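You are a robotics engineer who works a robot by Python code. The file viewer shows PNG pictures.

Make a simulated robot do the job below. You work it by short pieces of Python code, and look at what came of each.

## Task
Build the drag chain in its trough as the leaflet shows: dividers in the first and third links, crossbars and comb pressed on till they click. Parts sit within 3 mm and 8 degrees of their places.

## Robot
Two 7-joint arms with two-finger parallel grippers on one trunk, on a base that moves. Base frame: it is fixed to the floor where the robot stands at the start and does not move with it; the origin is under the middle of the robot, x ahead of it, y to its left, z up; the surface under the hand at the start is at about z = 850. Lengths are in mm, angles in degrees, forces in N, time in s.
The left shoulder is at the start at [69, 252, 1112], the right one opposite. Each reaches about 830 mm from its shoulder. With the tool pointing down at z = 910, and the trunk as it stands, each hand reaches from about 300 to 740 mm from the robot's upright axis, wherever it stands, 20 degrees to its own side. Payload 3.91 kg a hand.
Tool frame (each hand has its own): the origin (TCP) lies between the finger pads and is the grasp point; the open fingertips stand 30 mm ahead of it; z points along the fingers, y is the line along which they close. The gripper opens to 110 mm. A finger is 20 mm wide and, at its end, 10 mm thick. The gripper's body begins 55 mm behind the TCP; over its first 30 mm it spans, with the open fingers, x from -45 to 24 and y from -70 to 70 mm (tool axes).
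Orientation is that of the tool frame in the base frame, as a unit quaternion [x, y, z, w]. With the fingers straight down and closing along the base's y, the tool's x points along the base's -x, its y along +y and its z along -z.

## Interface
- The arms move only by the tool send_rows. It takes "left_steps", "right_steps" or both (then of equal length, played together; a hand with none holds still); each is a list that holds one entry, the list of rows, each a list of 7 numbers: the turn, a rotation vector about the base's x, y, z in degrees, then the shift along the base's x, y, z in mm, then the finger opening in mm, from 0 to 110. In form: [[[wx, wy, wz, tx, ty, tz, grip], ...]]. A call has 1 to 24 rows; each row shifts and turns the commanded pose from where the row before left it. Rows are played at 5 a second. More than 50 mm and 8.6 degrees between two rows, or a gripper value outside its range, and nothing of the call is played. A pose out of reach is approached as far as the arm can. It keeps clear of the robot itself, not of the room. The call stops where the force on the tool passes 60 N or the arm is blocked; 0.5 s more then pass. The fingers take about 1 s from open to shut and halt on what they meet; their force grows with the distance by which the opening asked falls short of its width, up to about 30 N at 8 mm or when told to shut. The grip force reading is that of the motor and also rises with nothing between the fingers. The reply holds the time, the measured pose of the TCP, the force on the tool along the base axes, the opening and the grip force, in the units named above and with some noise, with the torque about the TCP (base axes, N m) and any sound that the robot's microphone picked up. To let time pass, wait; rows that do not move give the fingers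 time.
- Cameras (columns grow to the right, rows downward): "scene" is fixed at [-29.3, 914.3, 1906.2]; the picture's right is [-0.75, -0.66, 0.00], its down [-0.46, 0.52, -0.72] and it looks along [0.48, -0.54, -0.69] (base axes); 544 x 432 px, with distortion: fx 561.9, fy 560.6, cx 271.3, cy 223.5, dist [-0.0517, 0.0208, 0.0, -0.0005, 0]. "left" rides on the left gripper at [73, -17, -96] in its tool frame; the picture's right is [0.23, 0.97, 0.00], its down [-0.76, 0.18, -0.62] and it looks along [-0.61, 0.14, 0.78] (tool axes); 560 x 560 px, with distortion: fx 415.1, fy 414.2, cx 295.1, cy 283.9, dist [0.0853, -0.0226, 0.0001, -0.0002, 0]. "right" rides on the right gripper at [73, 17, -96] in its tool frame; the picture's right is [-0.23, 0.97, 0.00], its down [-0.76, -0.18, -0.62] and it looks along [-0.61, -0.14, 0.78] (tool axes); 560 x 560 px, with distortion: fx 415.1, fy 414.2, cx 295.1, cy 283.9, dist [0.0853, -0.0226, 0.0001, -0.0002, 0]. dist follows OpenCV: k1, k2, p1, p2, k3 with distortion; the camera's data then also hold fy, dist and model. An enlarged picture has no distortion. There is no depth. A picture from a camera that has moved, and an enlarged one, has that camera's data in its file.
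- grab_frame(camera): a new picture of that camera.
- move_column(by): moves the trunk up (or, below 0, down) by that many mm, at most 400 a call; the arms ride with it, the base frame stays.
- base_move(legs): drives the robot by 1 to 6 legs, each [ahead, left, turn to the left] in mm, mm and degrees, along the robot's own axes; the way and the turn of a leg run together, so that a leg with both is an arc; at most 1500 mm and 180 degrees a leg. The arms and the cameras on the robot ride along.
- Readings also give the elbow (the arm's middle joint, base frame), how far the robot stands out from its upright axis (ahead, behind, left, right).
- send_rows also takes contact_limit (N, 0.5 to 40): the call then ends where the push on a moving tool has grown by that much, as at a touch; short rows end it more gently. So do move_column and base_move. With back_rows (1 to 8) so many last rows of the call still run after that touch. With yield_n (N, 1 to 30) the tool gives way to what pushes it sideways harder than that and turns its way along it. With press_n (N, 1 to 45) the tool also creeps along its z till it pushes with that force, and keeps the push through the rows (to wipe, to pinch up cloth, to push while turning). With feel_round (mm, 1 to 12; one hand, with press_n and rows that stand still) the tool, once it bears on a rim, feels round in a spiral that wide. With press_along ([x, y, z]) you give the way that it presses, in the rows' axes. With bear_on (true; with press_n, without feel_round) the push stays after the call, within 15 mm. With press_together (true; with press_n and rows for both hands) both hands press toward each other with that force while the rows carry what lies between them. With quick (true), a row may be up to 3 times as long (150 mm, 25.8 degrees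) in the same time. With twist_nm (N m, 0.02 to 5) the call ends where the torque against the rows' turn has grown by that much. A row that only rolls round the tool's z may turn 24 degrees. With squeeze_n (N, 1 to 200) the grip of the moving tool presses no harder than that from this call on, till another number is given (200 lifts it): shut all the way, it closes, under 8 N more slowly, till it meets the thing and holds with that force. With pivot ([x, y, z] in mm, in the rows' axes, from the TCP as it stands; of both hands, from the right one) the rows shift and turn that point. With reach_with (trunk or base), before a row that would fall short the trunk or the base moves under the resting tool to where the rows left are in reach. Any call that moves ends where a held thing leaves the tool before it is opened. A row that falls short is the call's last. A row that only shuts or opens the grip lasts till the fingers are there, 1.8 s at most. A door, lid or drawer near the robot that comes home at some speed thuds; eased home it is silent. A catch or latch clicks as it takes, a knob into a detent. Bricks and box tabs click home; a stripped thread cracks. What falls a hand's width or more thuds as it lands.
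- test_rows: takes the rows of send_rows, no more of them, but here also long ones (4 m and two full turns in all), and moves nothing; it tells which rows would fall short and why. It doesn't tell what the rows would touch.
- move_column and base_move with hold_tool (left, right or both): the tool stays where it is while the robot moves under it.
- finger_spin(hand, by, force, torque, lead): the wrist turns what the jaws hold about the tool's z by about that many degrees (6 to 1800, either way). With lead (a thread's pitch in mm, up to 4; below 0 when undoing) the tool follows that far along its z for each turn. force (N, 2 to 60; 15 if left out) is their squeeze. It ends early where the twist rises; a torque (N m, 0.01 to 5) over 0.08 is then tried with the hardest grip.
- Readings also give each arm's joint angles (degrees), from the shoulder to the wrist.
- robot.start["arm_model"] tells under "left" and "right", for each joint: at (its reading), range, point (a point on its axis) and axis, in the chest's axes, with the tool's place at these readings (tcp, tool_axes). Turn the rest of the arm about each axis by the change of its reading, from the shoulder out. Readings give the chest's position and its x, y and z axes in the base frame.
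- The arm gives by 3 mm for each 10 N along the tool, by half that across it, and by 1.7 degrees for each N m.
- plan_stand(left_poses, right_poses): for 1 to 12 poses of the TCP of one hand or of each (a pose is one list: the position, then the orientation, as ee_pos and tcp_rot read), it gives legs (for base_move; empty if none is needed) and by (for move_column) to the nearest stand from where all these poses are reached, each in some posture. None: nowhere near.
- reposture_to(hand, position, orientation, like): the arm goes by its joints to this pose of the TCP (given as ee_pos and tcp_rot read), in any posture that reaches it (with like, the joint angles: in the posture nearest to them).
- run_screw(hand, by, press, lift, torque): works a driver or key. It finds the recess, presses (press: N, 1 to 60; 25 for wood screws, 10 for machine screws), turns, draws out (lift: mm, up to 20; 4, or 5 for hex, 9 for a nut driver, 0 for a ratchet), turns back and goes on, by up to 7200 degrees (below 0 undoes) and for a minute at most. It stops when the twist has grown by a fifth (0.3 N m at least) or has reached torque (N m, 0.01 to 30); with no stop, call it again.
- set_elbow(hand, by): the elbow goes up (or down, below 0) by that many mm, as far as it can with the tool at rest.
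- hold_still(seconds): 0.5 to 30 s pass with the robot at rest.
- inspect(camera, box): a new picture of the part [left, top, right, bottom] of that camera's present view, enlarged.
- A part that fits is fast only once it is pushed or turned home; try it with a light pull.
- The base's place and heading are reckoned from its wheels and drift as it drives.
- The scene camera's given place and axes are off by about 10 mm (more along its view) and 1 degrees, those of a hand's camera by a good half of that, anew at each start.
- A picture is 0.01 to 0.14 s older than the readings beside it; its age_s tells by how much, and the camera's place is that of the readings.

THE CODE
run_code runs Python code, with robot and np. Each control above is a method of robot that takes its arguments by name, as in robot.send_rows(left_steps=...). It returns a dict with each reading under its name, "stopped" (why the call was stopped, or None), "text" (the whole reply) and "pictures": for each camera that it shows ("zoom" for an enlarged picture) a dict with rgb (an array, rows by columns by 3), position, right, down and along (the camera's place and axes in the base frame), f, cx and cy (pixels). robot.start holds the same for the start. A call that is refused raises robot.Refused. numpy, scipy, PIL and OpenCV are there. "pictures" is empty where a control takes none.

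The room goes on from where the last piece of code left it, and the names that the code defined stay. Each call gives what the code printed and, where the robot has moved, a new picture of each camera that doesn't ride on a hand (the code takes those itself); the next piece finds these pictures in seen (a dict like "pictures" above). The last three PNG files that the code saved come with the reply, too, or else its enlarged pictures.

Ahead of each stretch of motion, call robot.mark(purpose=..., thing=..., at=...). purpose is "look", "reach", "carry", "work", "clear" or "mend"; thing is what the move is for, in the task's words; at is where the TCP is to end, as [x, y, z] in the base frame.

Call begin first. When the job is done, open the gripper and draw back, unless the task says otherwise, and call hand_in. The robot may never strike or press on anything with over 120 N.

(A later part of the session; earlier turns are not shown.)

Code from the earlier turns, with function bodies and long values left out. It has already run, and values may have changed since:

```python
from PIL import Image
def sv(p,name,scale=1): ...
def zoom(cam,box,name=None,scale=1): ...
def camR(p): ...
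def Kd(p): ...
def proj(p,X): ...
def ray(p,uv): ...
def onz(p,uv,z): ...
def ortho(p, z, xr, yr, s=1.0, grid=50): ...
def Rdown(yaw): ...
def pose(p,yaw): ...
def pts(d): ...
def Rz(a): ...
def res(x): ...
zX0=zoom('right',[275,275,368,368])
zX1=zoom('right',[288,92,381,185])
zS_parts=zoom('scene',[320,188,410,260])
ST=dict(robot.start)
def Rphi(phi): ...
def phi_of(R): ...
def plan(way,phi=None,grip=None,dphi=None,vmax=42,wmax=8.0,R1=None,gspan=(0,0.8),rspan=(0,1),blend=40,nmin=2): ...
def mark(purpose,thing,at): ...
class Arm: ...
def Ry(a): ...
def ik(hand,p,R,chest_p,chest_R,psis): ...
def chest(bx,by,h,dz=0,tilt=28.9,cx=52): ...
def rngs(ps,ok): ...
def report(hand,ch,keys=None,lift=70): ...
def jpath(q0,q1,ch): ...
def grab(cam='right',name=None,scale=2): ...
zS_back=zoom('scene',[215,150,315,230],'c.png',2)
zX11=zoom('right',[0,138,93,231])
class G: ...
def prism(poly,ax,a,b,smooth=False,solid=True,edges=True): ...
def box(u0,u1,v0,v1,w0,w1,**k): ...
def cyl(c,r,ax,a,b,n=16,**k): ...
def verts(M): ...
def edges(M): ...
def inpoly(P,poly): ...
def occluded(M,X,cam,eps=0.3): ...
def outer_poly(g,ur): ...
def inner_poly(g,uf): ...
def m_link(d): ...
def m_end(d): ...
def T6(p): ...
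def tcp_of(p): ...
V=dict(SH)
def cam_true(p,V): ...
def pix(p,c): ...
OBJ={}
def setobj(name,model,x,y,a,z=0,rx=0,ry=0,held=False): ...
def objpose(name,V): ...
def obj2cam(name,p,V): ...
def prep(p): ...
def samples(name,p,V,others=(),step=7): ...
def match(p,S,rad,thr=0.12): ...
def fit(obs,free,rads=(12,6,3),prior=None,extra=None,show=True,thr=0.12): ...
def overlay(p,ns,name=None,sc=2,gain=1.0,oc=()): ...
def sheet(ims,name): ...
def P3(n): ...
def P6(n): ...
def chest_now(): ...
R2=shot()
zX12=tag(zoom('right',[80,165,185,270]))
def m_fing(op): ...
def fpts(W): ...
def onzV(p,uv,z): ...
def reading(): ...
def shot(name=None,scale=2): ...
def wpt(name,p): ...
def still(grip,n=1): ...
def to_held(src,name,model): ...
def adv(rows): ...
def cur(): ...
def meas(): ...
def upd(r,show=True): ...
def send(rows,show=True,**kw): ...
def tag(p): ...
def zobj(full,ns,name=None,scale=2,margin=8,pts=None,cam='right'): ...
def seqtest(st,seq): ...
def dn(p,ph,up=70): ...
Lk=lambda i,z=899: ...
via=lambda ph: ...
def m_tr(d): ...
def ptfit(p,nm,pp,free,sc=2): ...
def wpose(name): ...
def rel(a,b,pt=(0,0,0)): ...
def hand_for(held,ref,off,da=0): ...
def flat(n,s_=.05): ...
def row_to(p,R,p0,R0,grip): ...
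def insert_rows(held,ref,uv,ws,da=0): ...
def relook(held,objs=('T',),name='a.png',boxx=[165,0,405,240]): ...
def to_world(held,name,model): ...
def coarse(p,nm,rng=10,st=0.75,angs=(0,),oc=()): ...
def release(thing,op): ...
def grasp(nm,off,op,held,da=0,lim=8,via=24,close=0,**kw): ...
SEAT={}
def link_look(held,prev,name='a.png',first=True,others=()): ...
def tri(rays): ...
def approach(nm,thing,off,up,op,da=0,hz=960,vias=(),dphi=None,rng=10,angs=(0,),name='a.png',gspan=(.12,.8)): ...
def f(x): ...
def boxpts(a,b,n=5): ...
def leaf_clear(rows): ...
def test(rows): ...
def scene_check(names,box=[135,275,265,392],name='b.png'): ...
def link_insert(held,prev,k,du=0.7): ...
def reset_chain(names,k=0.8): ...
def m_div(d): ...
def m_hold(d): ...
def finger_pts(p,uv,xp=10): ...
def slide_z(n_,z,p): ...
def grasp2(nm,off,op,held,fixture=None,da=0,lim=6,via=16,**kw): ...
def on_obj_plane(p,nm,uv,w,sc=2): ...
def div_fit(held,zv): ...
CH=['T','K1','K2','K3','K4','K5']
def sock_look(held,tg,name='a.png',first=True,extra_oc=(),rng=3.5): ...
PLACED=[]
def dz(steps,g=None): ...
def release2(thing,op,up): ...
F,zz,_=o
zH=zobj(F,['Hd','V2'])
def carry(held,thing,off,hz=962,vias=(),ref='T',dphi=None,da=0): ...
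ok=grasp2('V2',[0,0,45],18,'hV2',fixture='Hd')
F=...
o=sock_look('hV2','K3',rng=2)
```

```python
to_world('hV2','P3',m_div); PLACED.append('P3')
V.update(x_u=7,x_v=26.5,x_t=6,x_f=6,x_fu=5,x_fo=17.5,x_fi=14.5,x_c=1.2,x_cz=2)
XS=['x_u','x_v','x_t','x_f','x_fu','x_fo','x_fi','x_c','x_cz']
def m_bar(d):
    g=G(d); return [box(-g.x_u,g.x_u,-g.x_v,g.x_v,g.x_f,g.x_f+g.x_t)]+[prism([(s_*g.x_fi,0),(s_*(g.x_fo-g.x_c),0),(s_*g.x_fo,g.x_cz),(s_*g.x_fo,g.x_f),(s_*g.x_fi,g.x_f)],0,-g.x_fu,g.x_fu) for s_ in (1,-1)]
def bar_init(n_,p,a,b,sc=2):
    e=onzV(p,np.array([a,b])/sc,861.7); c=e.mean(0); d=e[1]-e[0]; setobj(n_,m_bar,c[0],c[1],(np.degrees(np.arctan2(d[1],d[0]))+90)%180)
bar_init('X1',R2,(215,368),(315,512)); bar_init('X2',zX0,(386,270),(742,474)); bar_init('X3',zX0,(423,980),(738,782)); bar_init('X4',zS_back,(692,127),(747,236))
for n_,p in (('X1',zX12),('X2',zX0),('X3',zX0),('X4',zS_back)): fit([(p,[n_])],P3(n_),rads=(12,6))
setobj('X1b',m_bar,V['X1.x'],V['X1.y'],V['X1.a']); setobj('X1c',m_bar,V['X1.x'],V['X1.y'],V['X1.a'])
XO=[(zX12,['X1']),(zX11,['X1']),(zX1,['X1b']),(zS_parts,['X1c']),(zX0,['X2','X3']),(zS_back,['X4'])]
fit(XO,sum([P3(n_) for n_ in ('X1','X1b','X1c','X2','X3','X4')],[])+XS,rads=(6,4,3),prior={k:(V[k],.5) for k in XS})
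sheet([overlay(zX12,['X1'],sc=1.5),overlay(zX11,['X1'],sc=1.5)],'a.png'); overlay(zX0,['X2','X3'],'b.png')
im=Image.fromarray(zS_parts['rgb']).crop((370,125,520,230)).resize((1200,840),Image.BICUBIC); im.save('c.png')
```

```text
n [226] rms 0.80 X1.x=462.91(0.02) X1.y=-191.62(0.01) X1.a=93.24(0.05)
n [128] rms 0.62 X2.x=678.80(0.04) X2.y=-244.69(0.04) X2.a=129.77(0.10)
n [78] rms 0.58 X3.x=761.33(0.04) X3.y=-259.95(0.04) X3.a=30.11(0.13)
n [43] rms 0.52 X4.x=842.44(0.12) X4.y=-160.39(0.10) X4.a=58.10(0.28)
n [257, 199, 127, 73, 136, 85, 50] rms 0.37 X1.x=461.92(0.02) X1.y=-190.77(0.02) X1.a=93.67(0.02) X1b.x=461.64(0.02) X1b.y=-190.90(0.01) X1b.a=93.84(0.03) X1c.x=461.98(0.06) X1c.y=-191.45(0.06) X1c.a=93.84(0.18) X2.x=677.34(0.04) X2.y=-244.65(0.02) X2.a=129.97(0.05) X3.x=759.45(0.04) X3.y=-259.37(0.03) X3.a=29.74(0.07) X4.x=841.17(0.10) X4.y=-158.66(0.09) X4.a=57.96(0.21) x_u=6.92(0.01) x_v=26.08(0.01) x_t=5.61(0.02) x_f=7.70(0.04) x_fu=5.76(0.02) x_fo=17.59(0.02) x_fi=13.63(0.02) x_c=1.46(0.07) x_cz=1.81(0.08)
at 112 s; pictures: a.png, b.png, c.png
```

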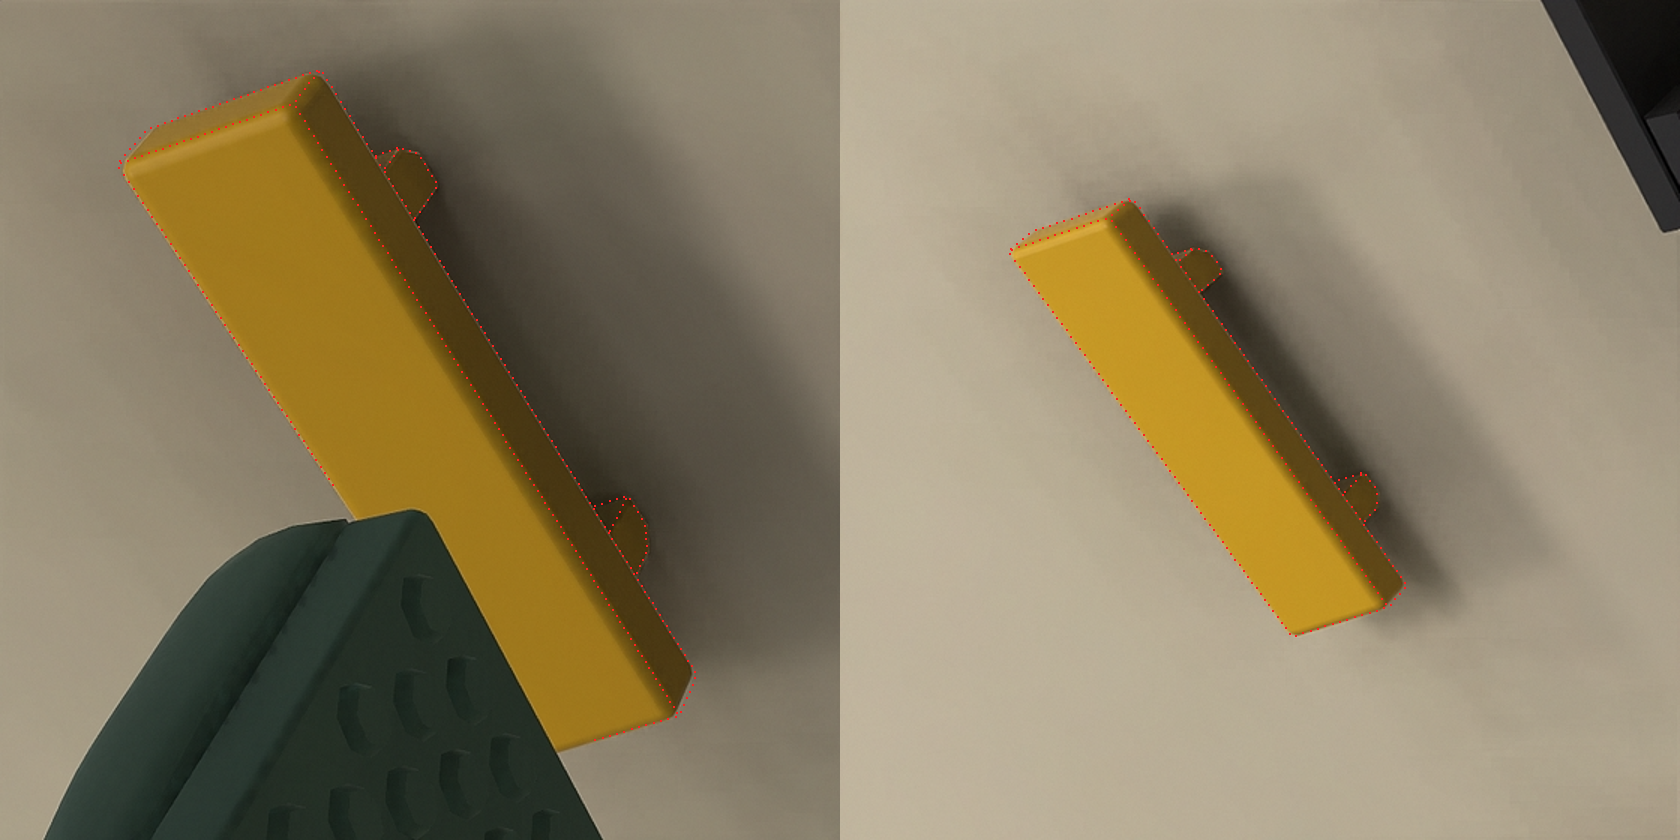

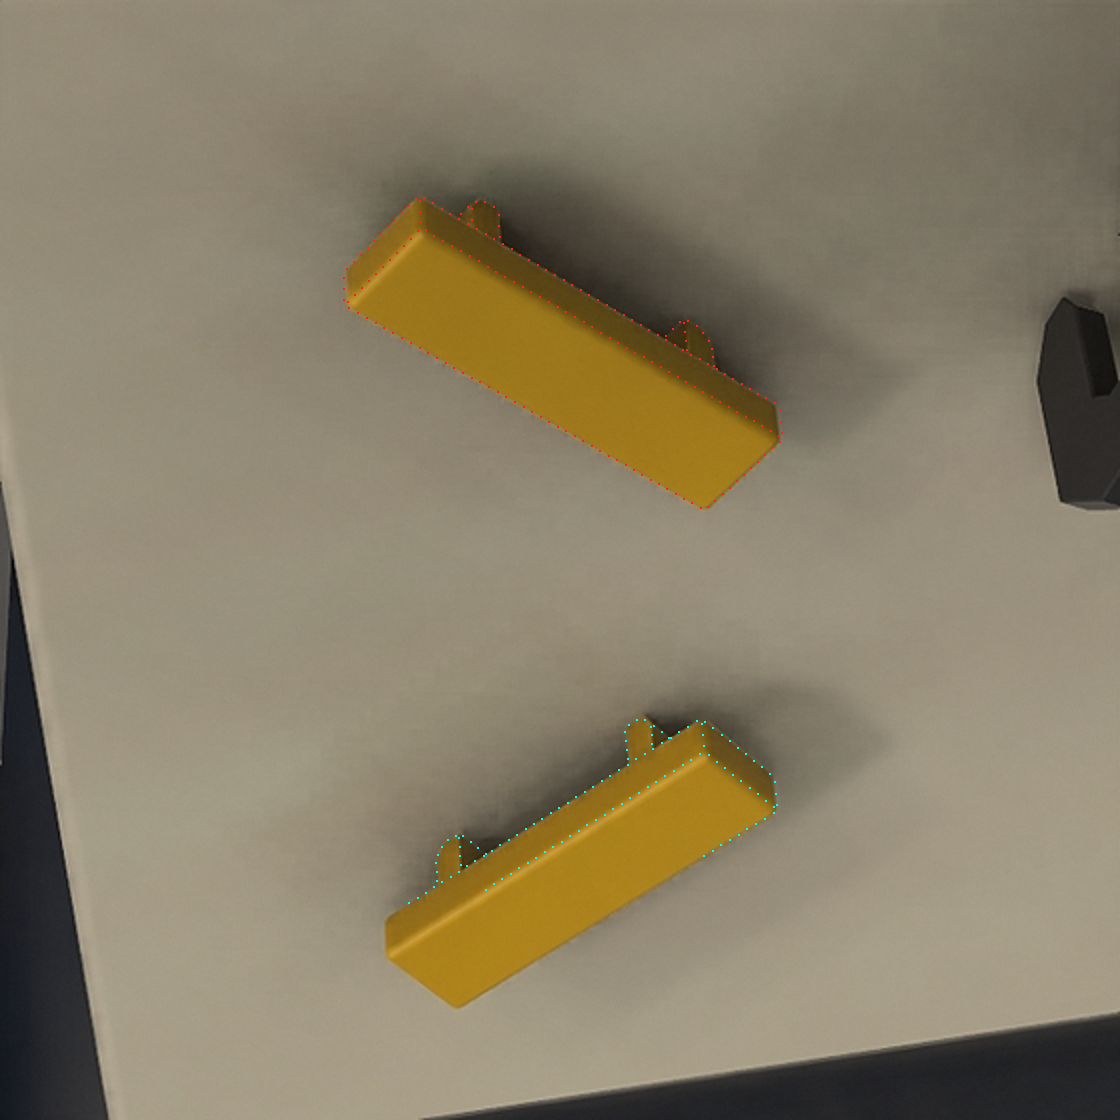

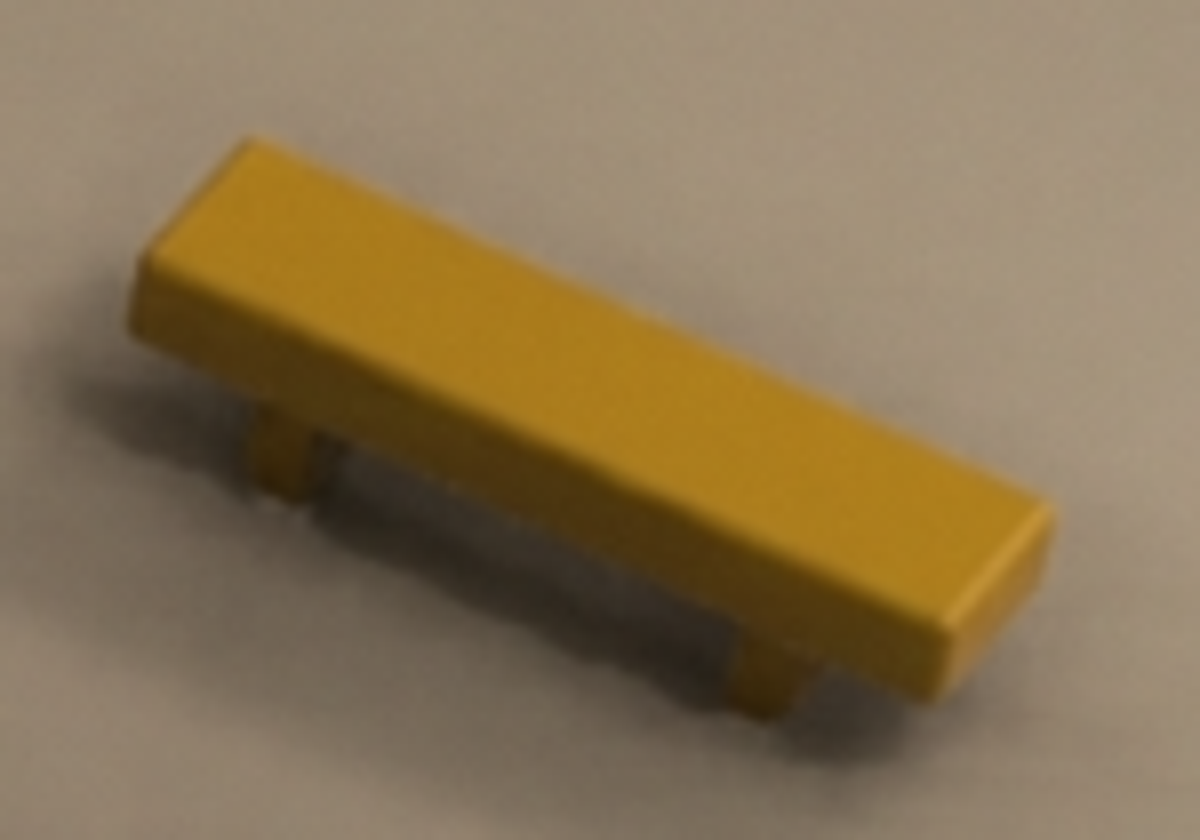

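```python
for n_,d in (('X1',(-2,3)),('X2',(-2.5,3.5)),('X3',(-2.5,3.5)),('X4',(-3,4))): V[n_+'.x']+=d[0]; V[n_+'.y']+=d[1]
release('second divider',12)
o=approach('X1','first crossbar',[0,0,38.9],24,72,hz=948,rng=6,vias=[[615,40,948]],gspan=(.12,.7),angs=(-2,0,2))
overlay(o[1],['X1'],'c.png')
scene_check(['K1','K2','K3','K4'])
```

```text
leaflet clearance 92.1
18 rows: every row is in reach
t 116.4 pos [ 458.98 -186.84  912.72] phi 93.47 meas-cmd [-0.94  0.93  0.16] [ 0.13 -0.17 -0.2 ] F [0.3, -0.6, 0.2] T [0.01, -0.01, 0.03] open 71.9 gf 0.1 stop None
   q [117.9, 123.2, -91.5, 132.7, -91.0, 87.7, -77.2] elb [152.6, -245.9, 1111.7] chest [228.4, 314.2, 1122.3] []
coarse [ 0.61  1.5  -3.    0.  ]
n [232] rms 0.32 X1.x=461.33(0.01) X1.y=-191.36(0.02) X1.a=94.33(0.02) X1.z=-0.52(0.04)
sK1 [-0.59 -0.23  0.    0.01  0.    0.  ]
sK2 [-50.37  -0.1    0.    -0.07   0.     0.  ]
sK3 [-100.17    0.03    0.     -0.04    0.      0.  ]
sK4 [-149.94   -0.24    0.      0.01    0.      0.  ]
at 116 s; pictures: scene, a.png, c.png, b.png
```

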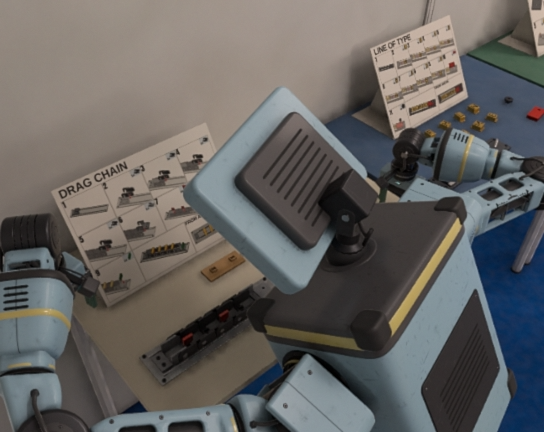

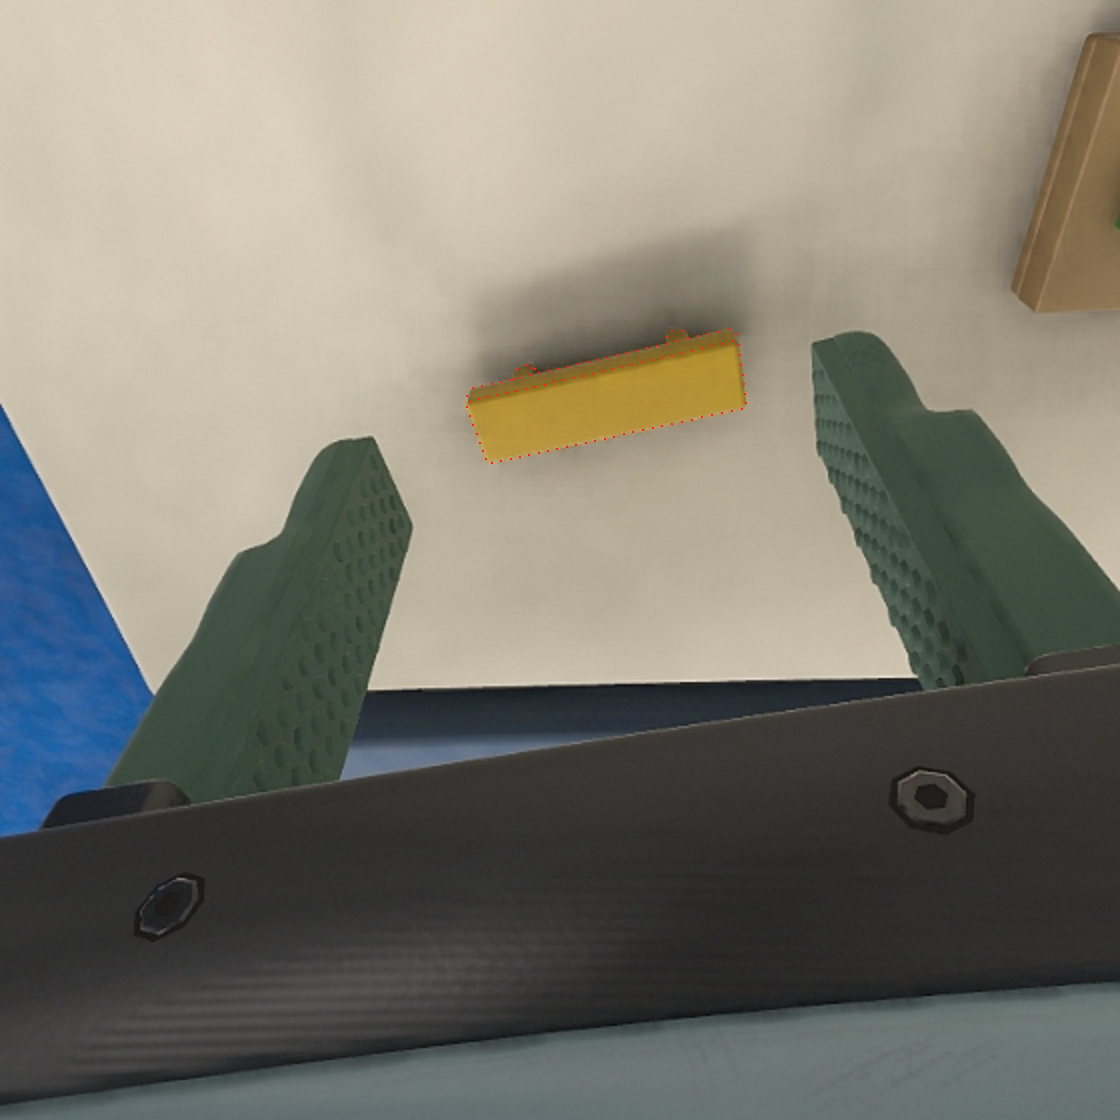

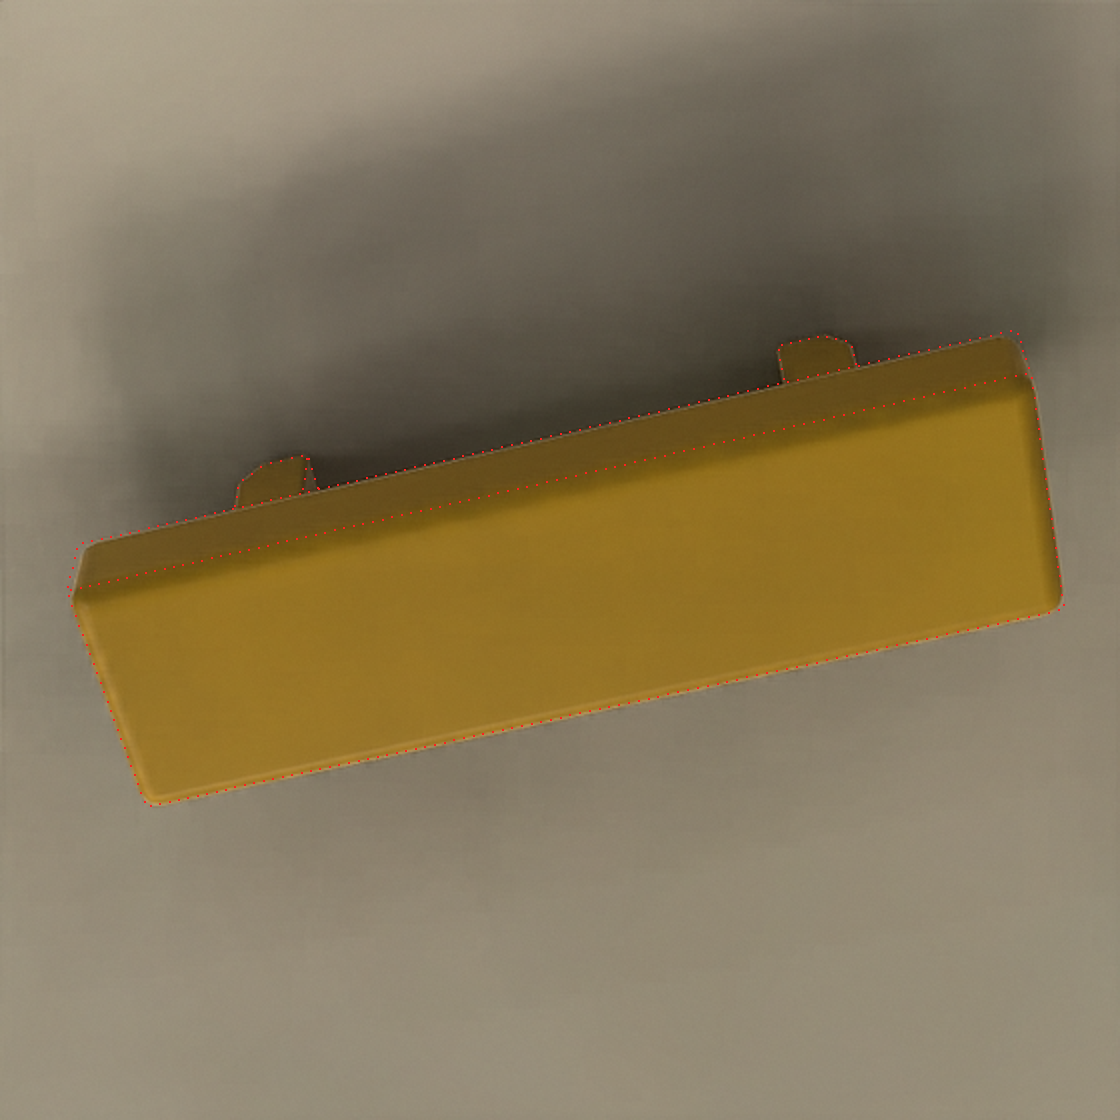

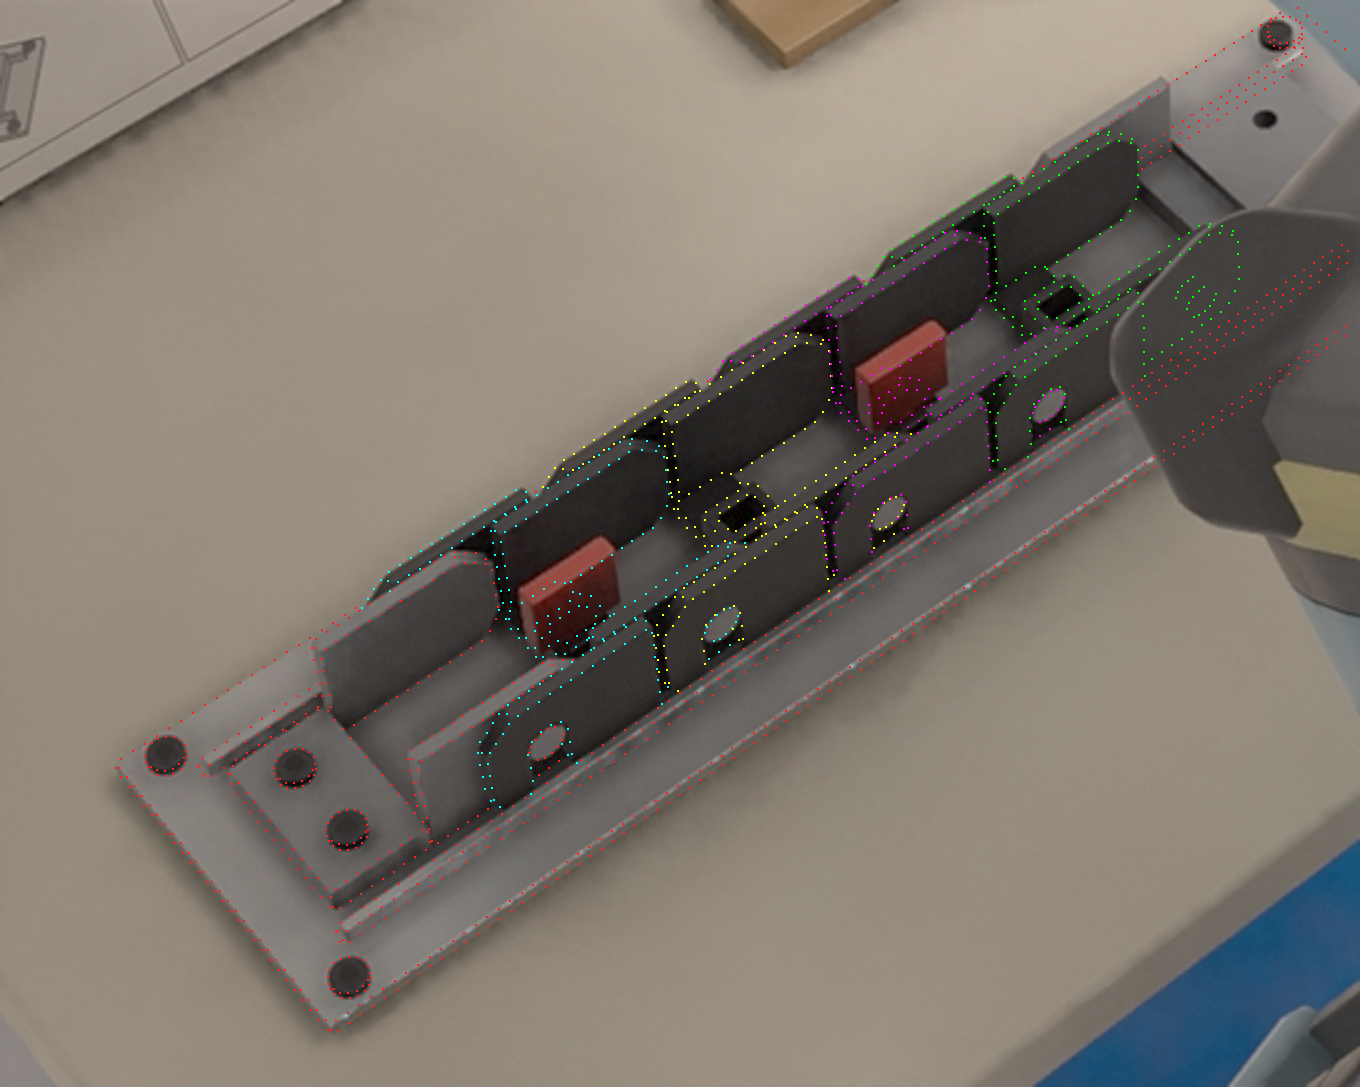

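```python
def grasp_bar(nm,held,h=38.9):
    g=wpt(nm,[0,0,h]); p,_=cur()
    rows=plan([g+[0,0,13],g],V[nm+'.a'],64,vmax=10,blend=6,rspan=(0,.5))
    r=send(rows,contact_limit=6)
    if r['stopped']: return False
    F=shot(); V0=dict(V); coarse(F,nm,rng=2,st=.5); zz=zobj(F,[nm]); s_=fit([(zz,[nm])],P3(nm)+[nm+'.z'],rads=(8,4,3))
    if np.hypot(V[nm+'.x']-V0[nm+'.x'],V[nm+'.y']-V0[nm+'.y'])>3 or np.std(s_.fun)>0.6:
        overlay(F,[nm],'c.png'); print('CHECK'); return False
    d=wpt(nm,[0,0,h])-cur()[0]; print('left to go',d)
    if abs(d[2])>0.6: r=send([[0,0,0,0,0,float(d[2]*.8),60]]+still(0))
    else: r=send(still(0))
    to_held(nm,held,m_bar); print('expected in hand',np.array(objpose(held,V)))
    F=shot(); bar_fit(F,held,'c.png')
    return r['right_grip_force']>4 and r['right_opening']>48
def bar_fit(F,held,name=None):
    zz=zobj(F,[held],margin=14); zq=dict(zz); zq['open']=zz['open']+2.6
    fit([(zq,[held])],P6(held),rads=(8,4,3),prior={held+'.z':(V[held+'.z'],.1),held+'.p':(V[held+'.p'],.1),held+'.q':(V[held+'.q'],.3)})
    if name: overlay(zq,[held],name)
    return zq
ok=grasp_bar('X1','hX1')
```

```text
t 118.0 pos [ 460.09 -190.6   888.27] phi 94.55 meas-cmd [-1.24  0.76  0.22] [ 0.18 -0.16  0.22] F [0.5, 0.8, -0.1] T [-0.03, -0.02, 0.01] open 63.9 gf 0.0 stop None
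   q [116.3, 122.4, -95.6, 131.4, -94.0, 83.1, -78.6] elb [158.0, -246.7, 1114.4] chest [228.5, 314.2, 1122.3] []
coarse [ 0.56 -0.5   1.5   0.  ]
n [215] rms 0.34 X1.x=460.67(0.01) X1.y=-190.19(0.02) X1.a=93.99(0.02) X1.z=-0.64(0.03)
left to go [-0.66  1.17 -0.12]
t 118.9 pos [ 460.03 -190.65  888.32] phi 94.55 meas-cmd [-1.3   0.71  0.27] [ 0.18 -0.16  0.22] F [0.6, 0.3, 0.2] T [0.01, -0.06, 0.0] open 51.1 gf 29.9 stop None
   q [116.3, 122.4, -95.6, 131.4, -94.0, 83.1, -78.6] elb [158.0, -246.7, 1114.4] chest [228.4, 314.2, 1122.3] ['right_mean force: [-0.02, 0.0, -0.07]']
expected in hand [  1.22   0.57 -39.02  -0.34  -0.     0.  ]
n [160] rms 0.20 hX1.x=1.32(0.01) hX1.y=0.12(0.01) hX1.z=-39.10(0.02) hX1.a=-0.25(0.01) hX1.p=-0.00(0.02) hX1.q=-0.12(0.05)
at 119 s; pictures: scene, c.png
```

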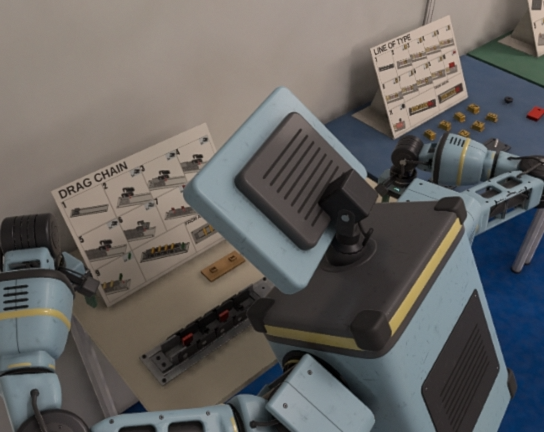

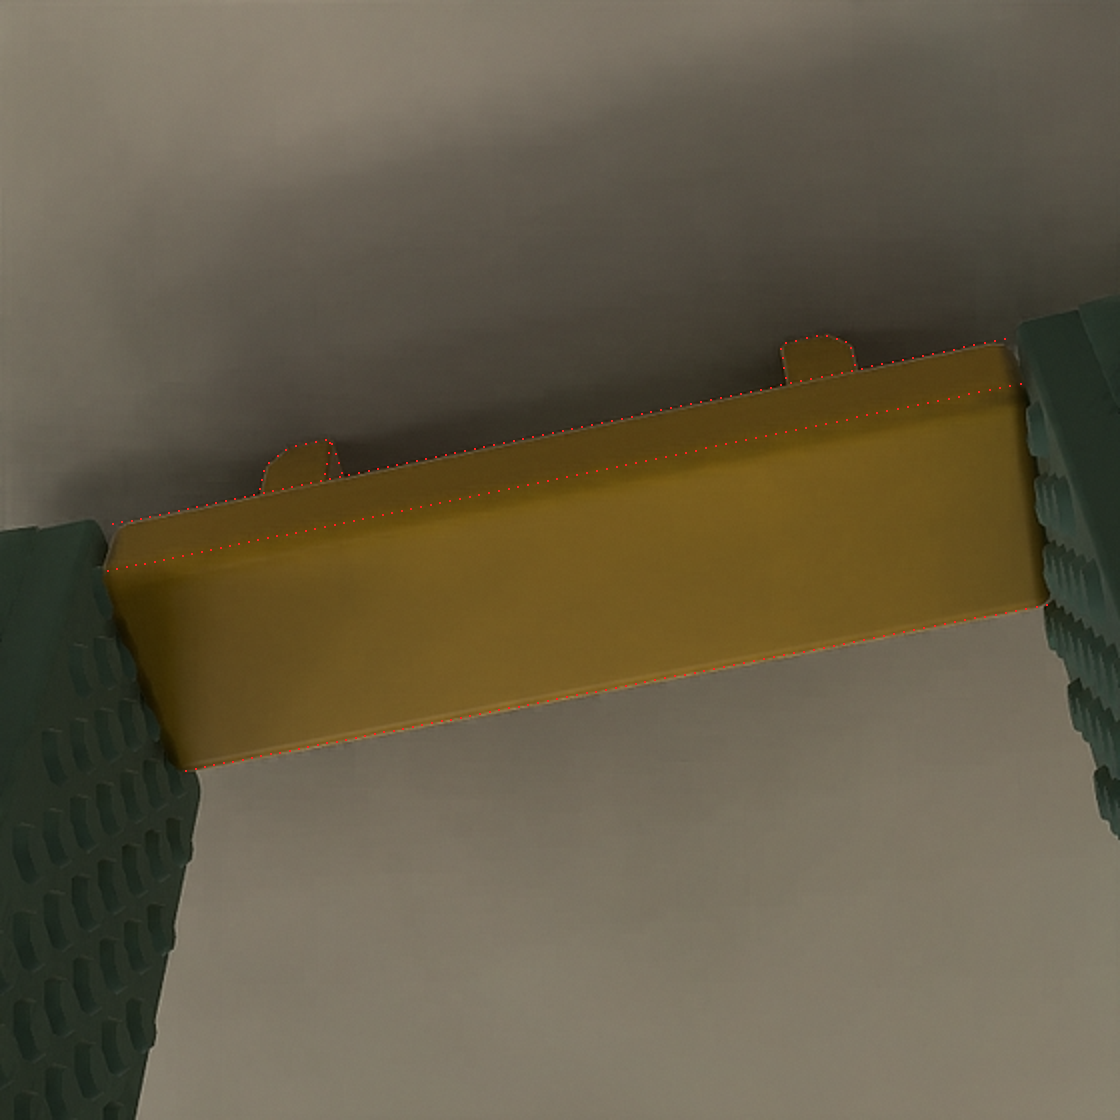

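```python
SEAT['hX']=25.8
def reset_all(k=0.4):
    rl={n_:rel(n_,PAR[n_]) for n_ in PLACED}; r5=rel('K5','K4')
    reset_chain(['K1','K2','K3','K4'],k=k)
    for n_ in CH[:5]: V[n_+'.x']+=0.4
    c=wpt('K4',[-50.2,0,0]); setobj('K5',m_end,c[0],c[1],V['K4.a'],z=3)
    for n_,r_ in rl.items():
        c=wpt(PAR[n_],r_[:3]); setobj(n_,OBJ[n_]['model'],c[0],c[1],V[PAR[n_]+'.a']+r_[3],z=c[2]-V['zt'])
PAR={'P1':'K1','P3':'K3'}
reset_all()
r=carry('hX1','first crossbar',[0,0,37],ref='K1',hz=955,vias=[[615,40,955]])
if r and not r['stopped']:
    o=sock_look('hX1','K1',extra_oc=['P1']); bar_fit(o[0],'hX1'); print(rel('hX1','K1'))
```

```text
leaflet clearance 92.8
23 rows: every row is in reach
t 123.8 pos [573.68 467.19 928.41] phi 82.65 meas-cmd [-0.18 -0.46 -0.36] [ 0.25 -0.17  0.19] F [1.2, -0.2, -0.5] T [-0.02, -0.04, -0.01] open 51.1 gf 29.9 stop None
   q [118.9, -4.2, -88.7, 88.9, -90.2, 91.2, 17.3] elb [597.8, 158.0, 1111.4] chest [228.8, 314.3, 1121.6] []
coarse [0.6 0.  0.  0. ]
n [430] rms 0.45 K1.x=573.80(0.01) K1.y=468.73(0.02) K1.a=81.94(0.01) K1.z=3.11(0.04)
held vs K1 [ 0.17 -0.07 36.89  0.27  0.    0.  ]
n [177] rms 0.33 hX1.x=1.31(0.02) hX1.y=0.06(0.01) hX1.z=-38.94(0.03) hX1.a=-0.24(0.03) hX1.p=-0.01(0.03) hX1.q=-0.03(0.08)
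[ 0.16 -0.13 37.05  0.28 -0.01  0.1 ]
at 124 s; pictures: scene, a.png
```

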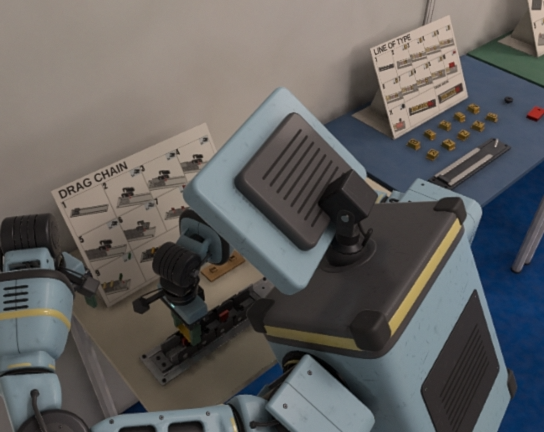

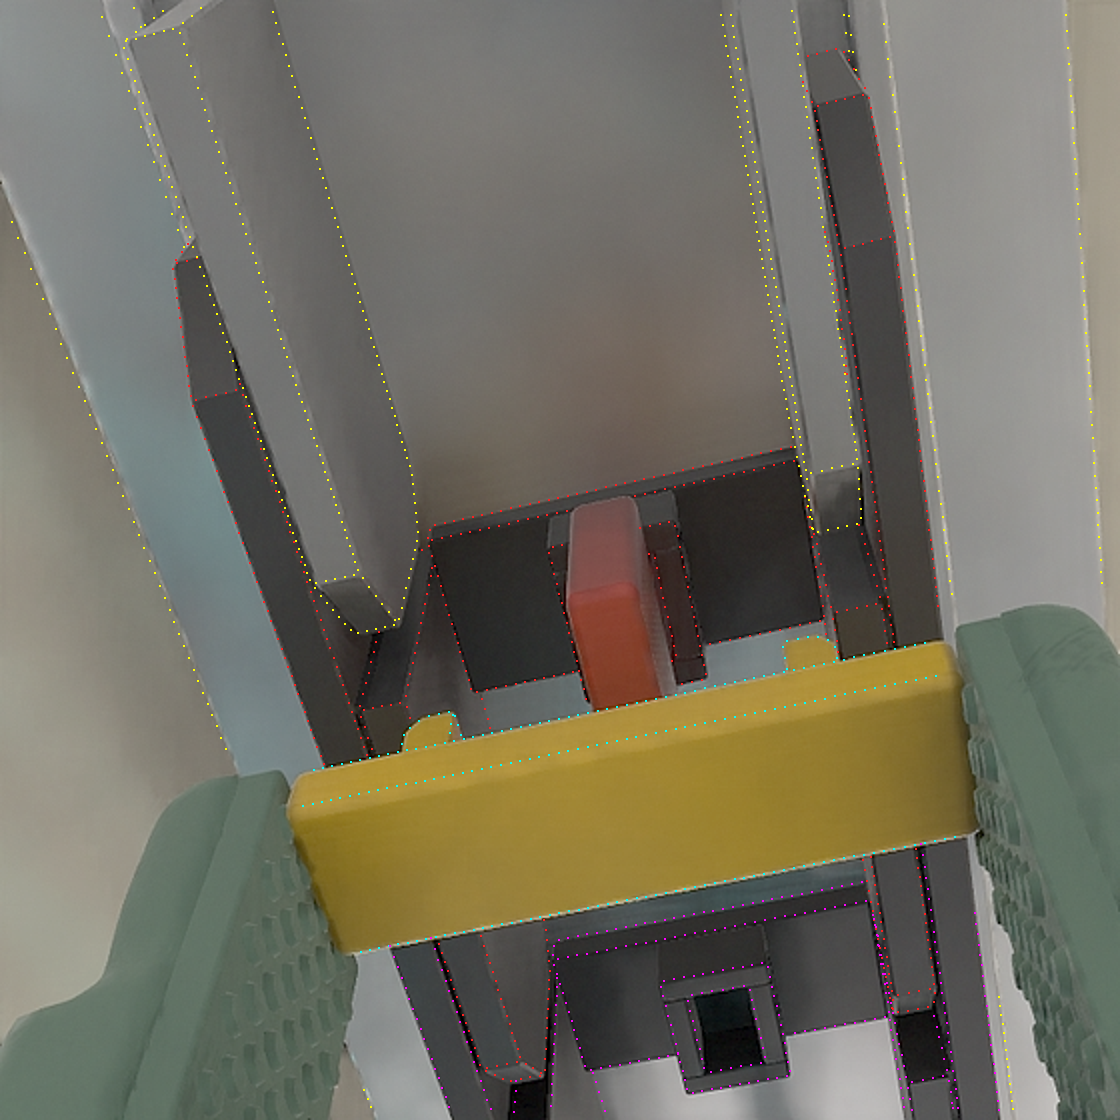

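```python
p,R=hand_for('hX1','K1',[0,0,25.8]); mark('work','first crossbar',p)
r=send(insert_rows('hX1','K1',(0.2,0),[35.3,33.5,31.5,29.5,27.5,26,24.5,23])+dz([0,0]),contact_limit=15)
print([k for k in r if 'sound' in k or 'hear' in k])
o=sock_look('hX1','K1',extra_oc=['P1']); bar_fit(o[0],'hX1'); print(rel('hX1','K1'))
```

```text
t 126.0 pos [573.26 467.77 918.31] phi 82.19 meas-cmd [-0.46  0.13  3.6 ] [0.4  0.09 0.02] F [-0.9, 1.1, 8.6] T [0.03, 0.13, 0.03] open 51.1 gf 29.6 stop None
   q [117.9, -4.0, -89.4, 88.9, -91.0, 90.3, 17.6] elb [598.5, 157.7, 1106.8] chest [228.3, 314.2, 1121.6] ['right_mean force: [-0.9, 1.22, 9.19]', 'heard: snap']
['heard']
coarse [ 0.45 -0.5   1.5   0.  ]
n [269] rms 0.45 K1.x=573.71(0.01) K1.y=468.64(0.03) K1.a=82.21(0.02) K1.z=-1.15(0.04)
held vs K1 [ 0.3  -0.07 27.25 -0.27  0.   -0.  ]
n [214] rms 0.34 hX1.x=1.35(0.02) hX1.y=0.07(0.02) hX1.z=-38.85(0.03) hX1.a=-0.18(0.02) hX1.p=-0.01(0.03) hX1.q=0.01(0.08)
[ 0.34 -0.06 27.34 -0.21 -0.    0.04]
at 126 s; pictures: scene, a.png
```

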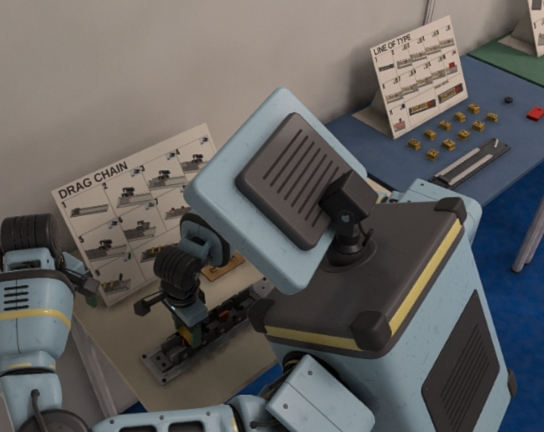

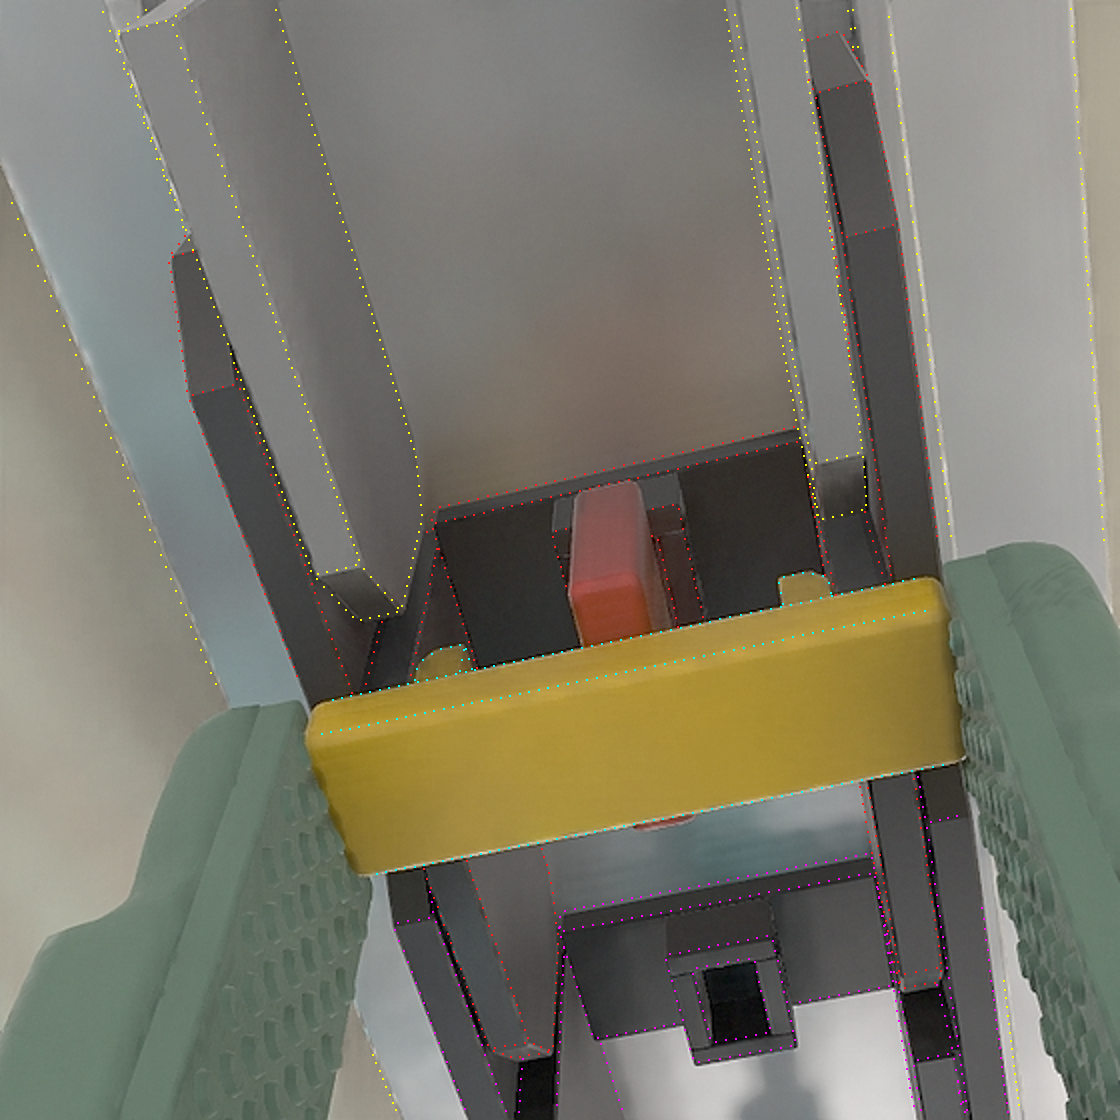

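```python
r=send(dz([-2,-2,0,0]))
o=sock_look('hX1','K1',extra_oc=['P1']); bar_fit(o[0],'hX1'); print(rel('hX1','K1'))
zoom('scene',[145,300,235,372],'b.png',2)
```

```text
t 126.9 pos [573.24 467.75 918.33] phi 82.19 meas-cmd [-0.47  0.12  7.62] [0.42 0.07 0.01] F [-0.9, 0.8, 17.7] T [-0.05, 0.13, 0.01] open 51.1 gf 29.9 stop None
   q [117.9, -4.1, -89.4, 88.9, -91.1, 90.3, 17.6] elb [599.0, 158.3, 1104.6] chest [227.1, 313.9, 1121.3] ['right_mean force: [-0.54, -0.28, 17.86]']
coarse [0.46 0.   1.5  0.  ]
n [309] rms 0.42 K1.x=573.72(0.01) K1.y=468.69(0.02) K1.a=82.22(0.01) K1.z=-5.18(0.04)
held vs K1 [ 0.29 -0.06 27.37 -0.22 -0.    0.04]
n [214] rms 0.33 hX1.x=1.38(0.02) hX1.y=0.08(0.02) hX1.z=-38.78(0.03) hX1.a=-0.17(0.02) hX1.p=-0.02(0.03) hX1.q=0.03(0.08)
[ 0.32 -0.06 27.44 -0.22 -0.01  0.05]
at 127 s; pictures: scene, a.png, b.png
```

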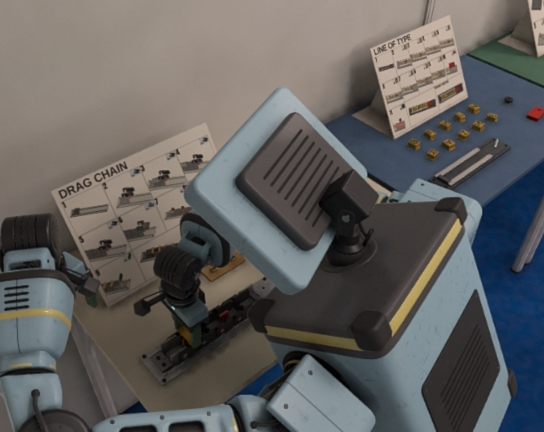

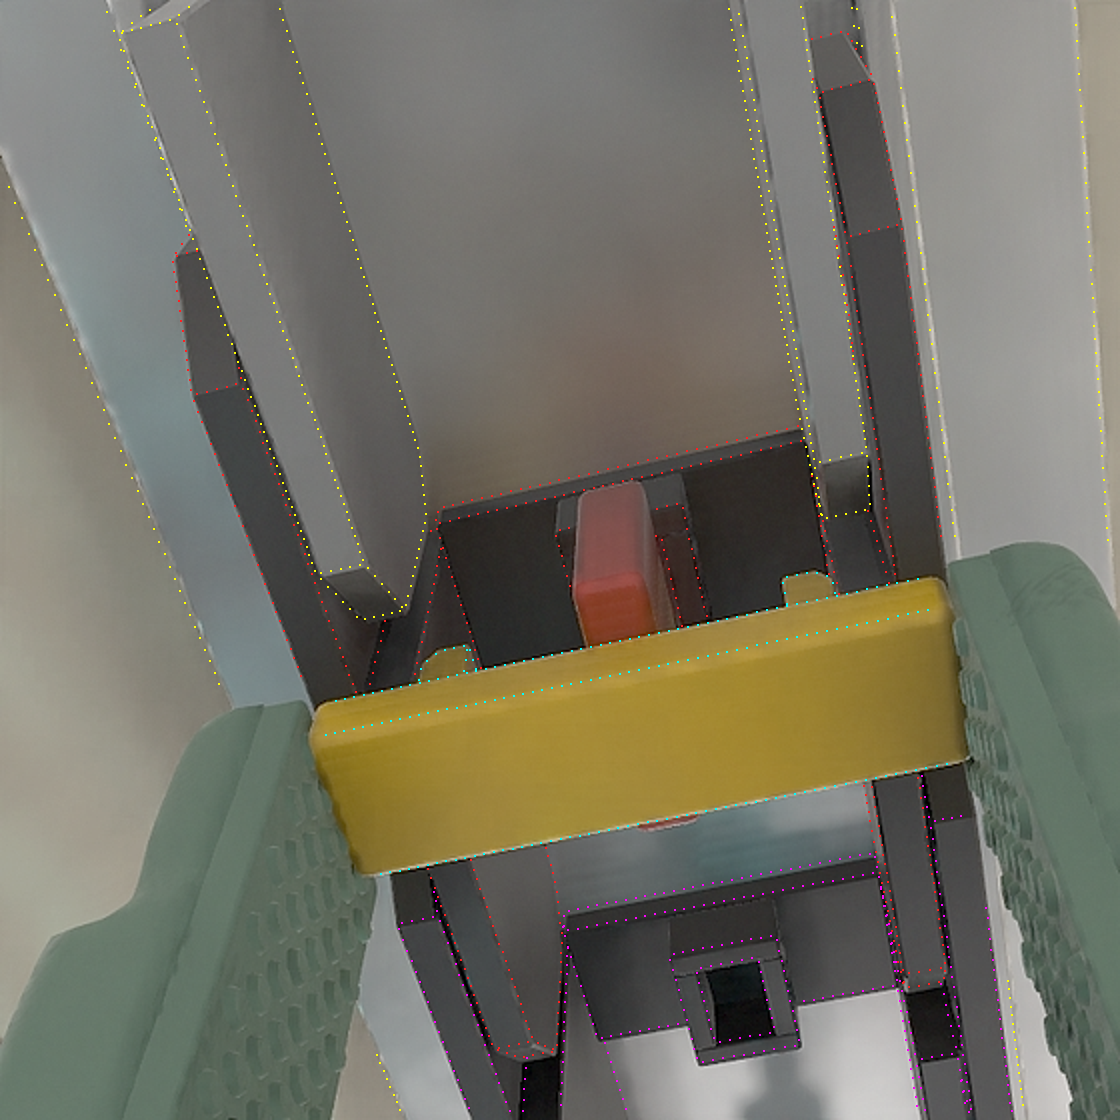

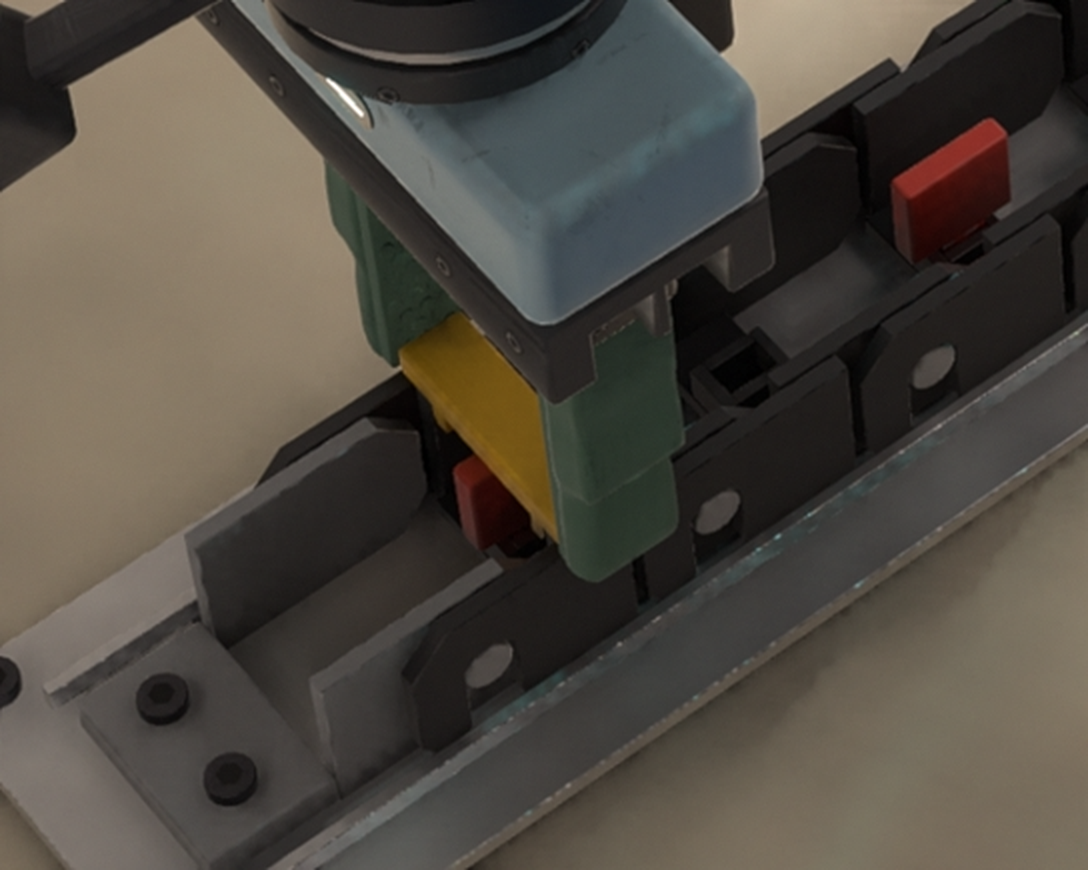

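```python
z_seat=ST['meas'][0][2]
r=send(dz([4,3.6,1.8,0]))
V['K1.z']+=9.4
for o_ in CH+PLACED:
    if o_!='K1': V[o_+'.z']+=8
o=sock_look('hX1','K1',extra_oc=['P1']); bar_fit(o[0],'hX1'); print(rel('hX1','K1'),'hand rose',ST['meas'][0][2]-z_seat)
zoom('scene',[145,300,235,372],'b.png',2)
```

```text
t 128.1 pos [572.86 468.04 920.84] phi 82.12 meas-cmd [-0.86  0.4   0.72] [ 0.06 -0.12 -0.06] F [0.1, 0.3, -1.5] T [0.03, -0.01, -0.01] open 51.1 gf 30.0 stop None
   q [118.1, -4.2, -89.3, 88.9, -90.9, 90.6, 17.7] elb [594.0, 158.1, 1104.8] chest [228.7, 313.9, 1120.7] []
coarse [0.54 0.   0.   0.  ]
n [394] rms 0.47 K1.x=573.70(0.01) K1.y=468.52(0.02) K1.a=82.24(0.01) K1.z=4.21(0.04)
held vs K1 [ 0.49 -0.05 27.45 -0.24 -0.01  0.05]
n [216] rms 0.32 hX1.x=1.41(0.02) hX1.y=0.06(0.02) hX1.z=-38.71(0.03) hX1.a=-0.18(0.02) hX1.p=-0.02(0.03) hX1.q=0.04(0.08)
[ 0.52 -0.07 27.52 -0.24 -0.01  0.06] hand rose 2.507359829341681
at 128 s; pictures: scene, a.png, b.png
```

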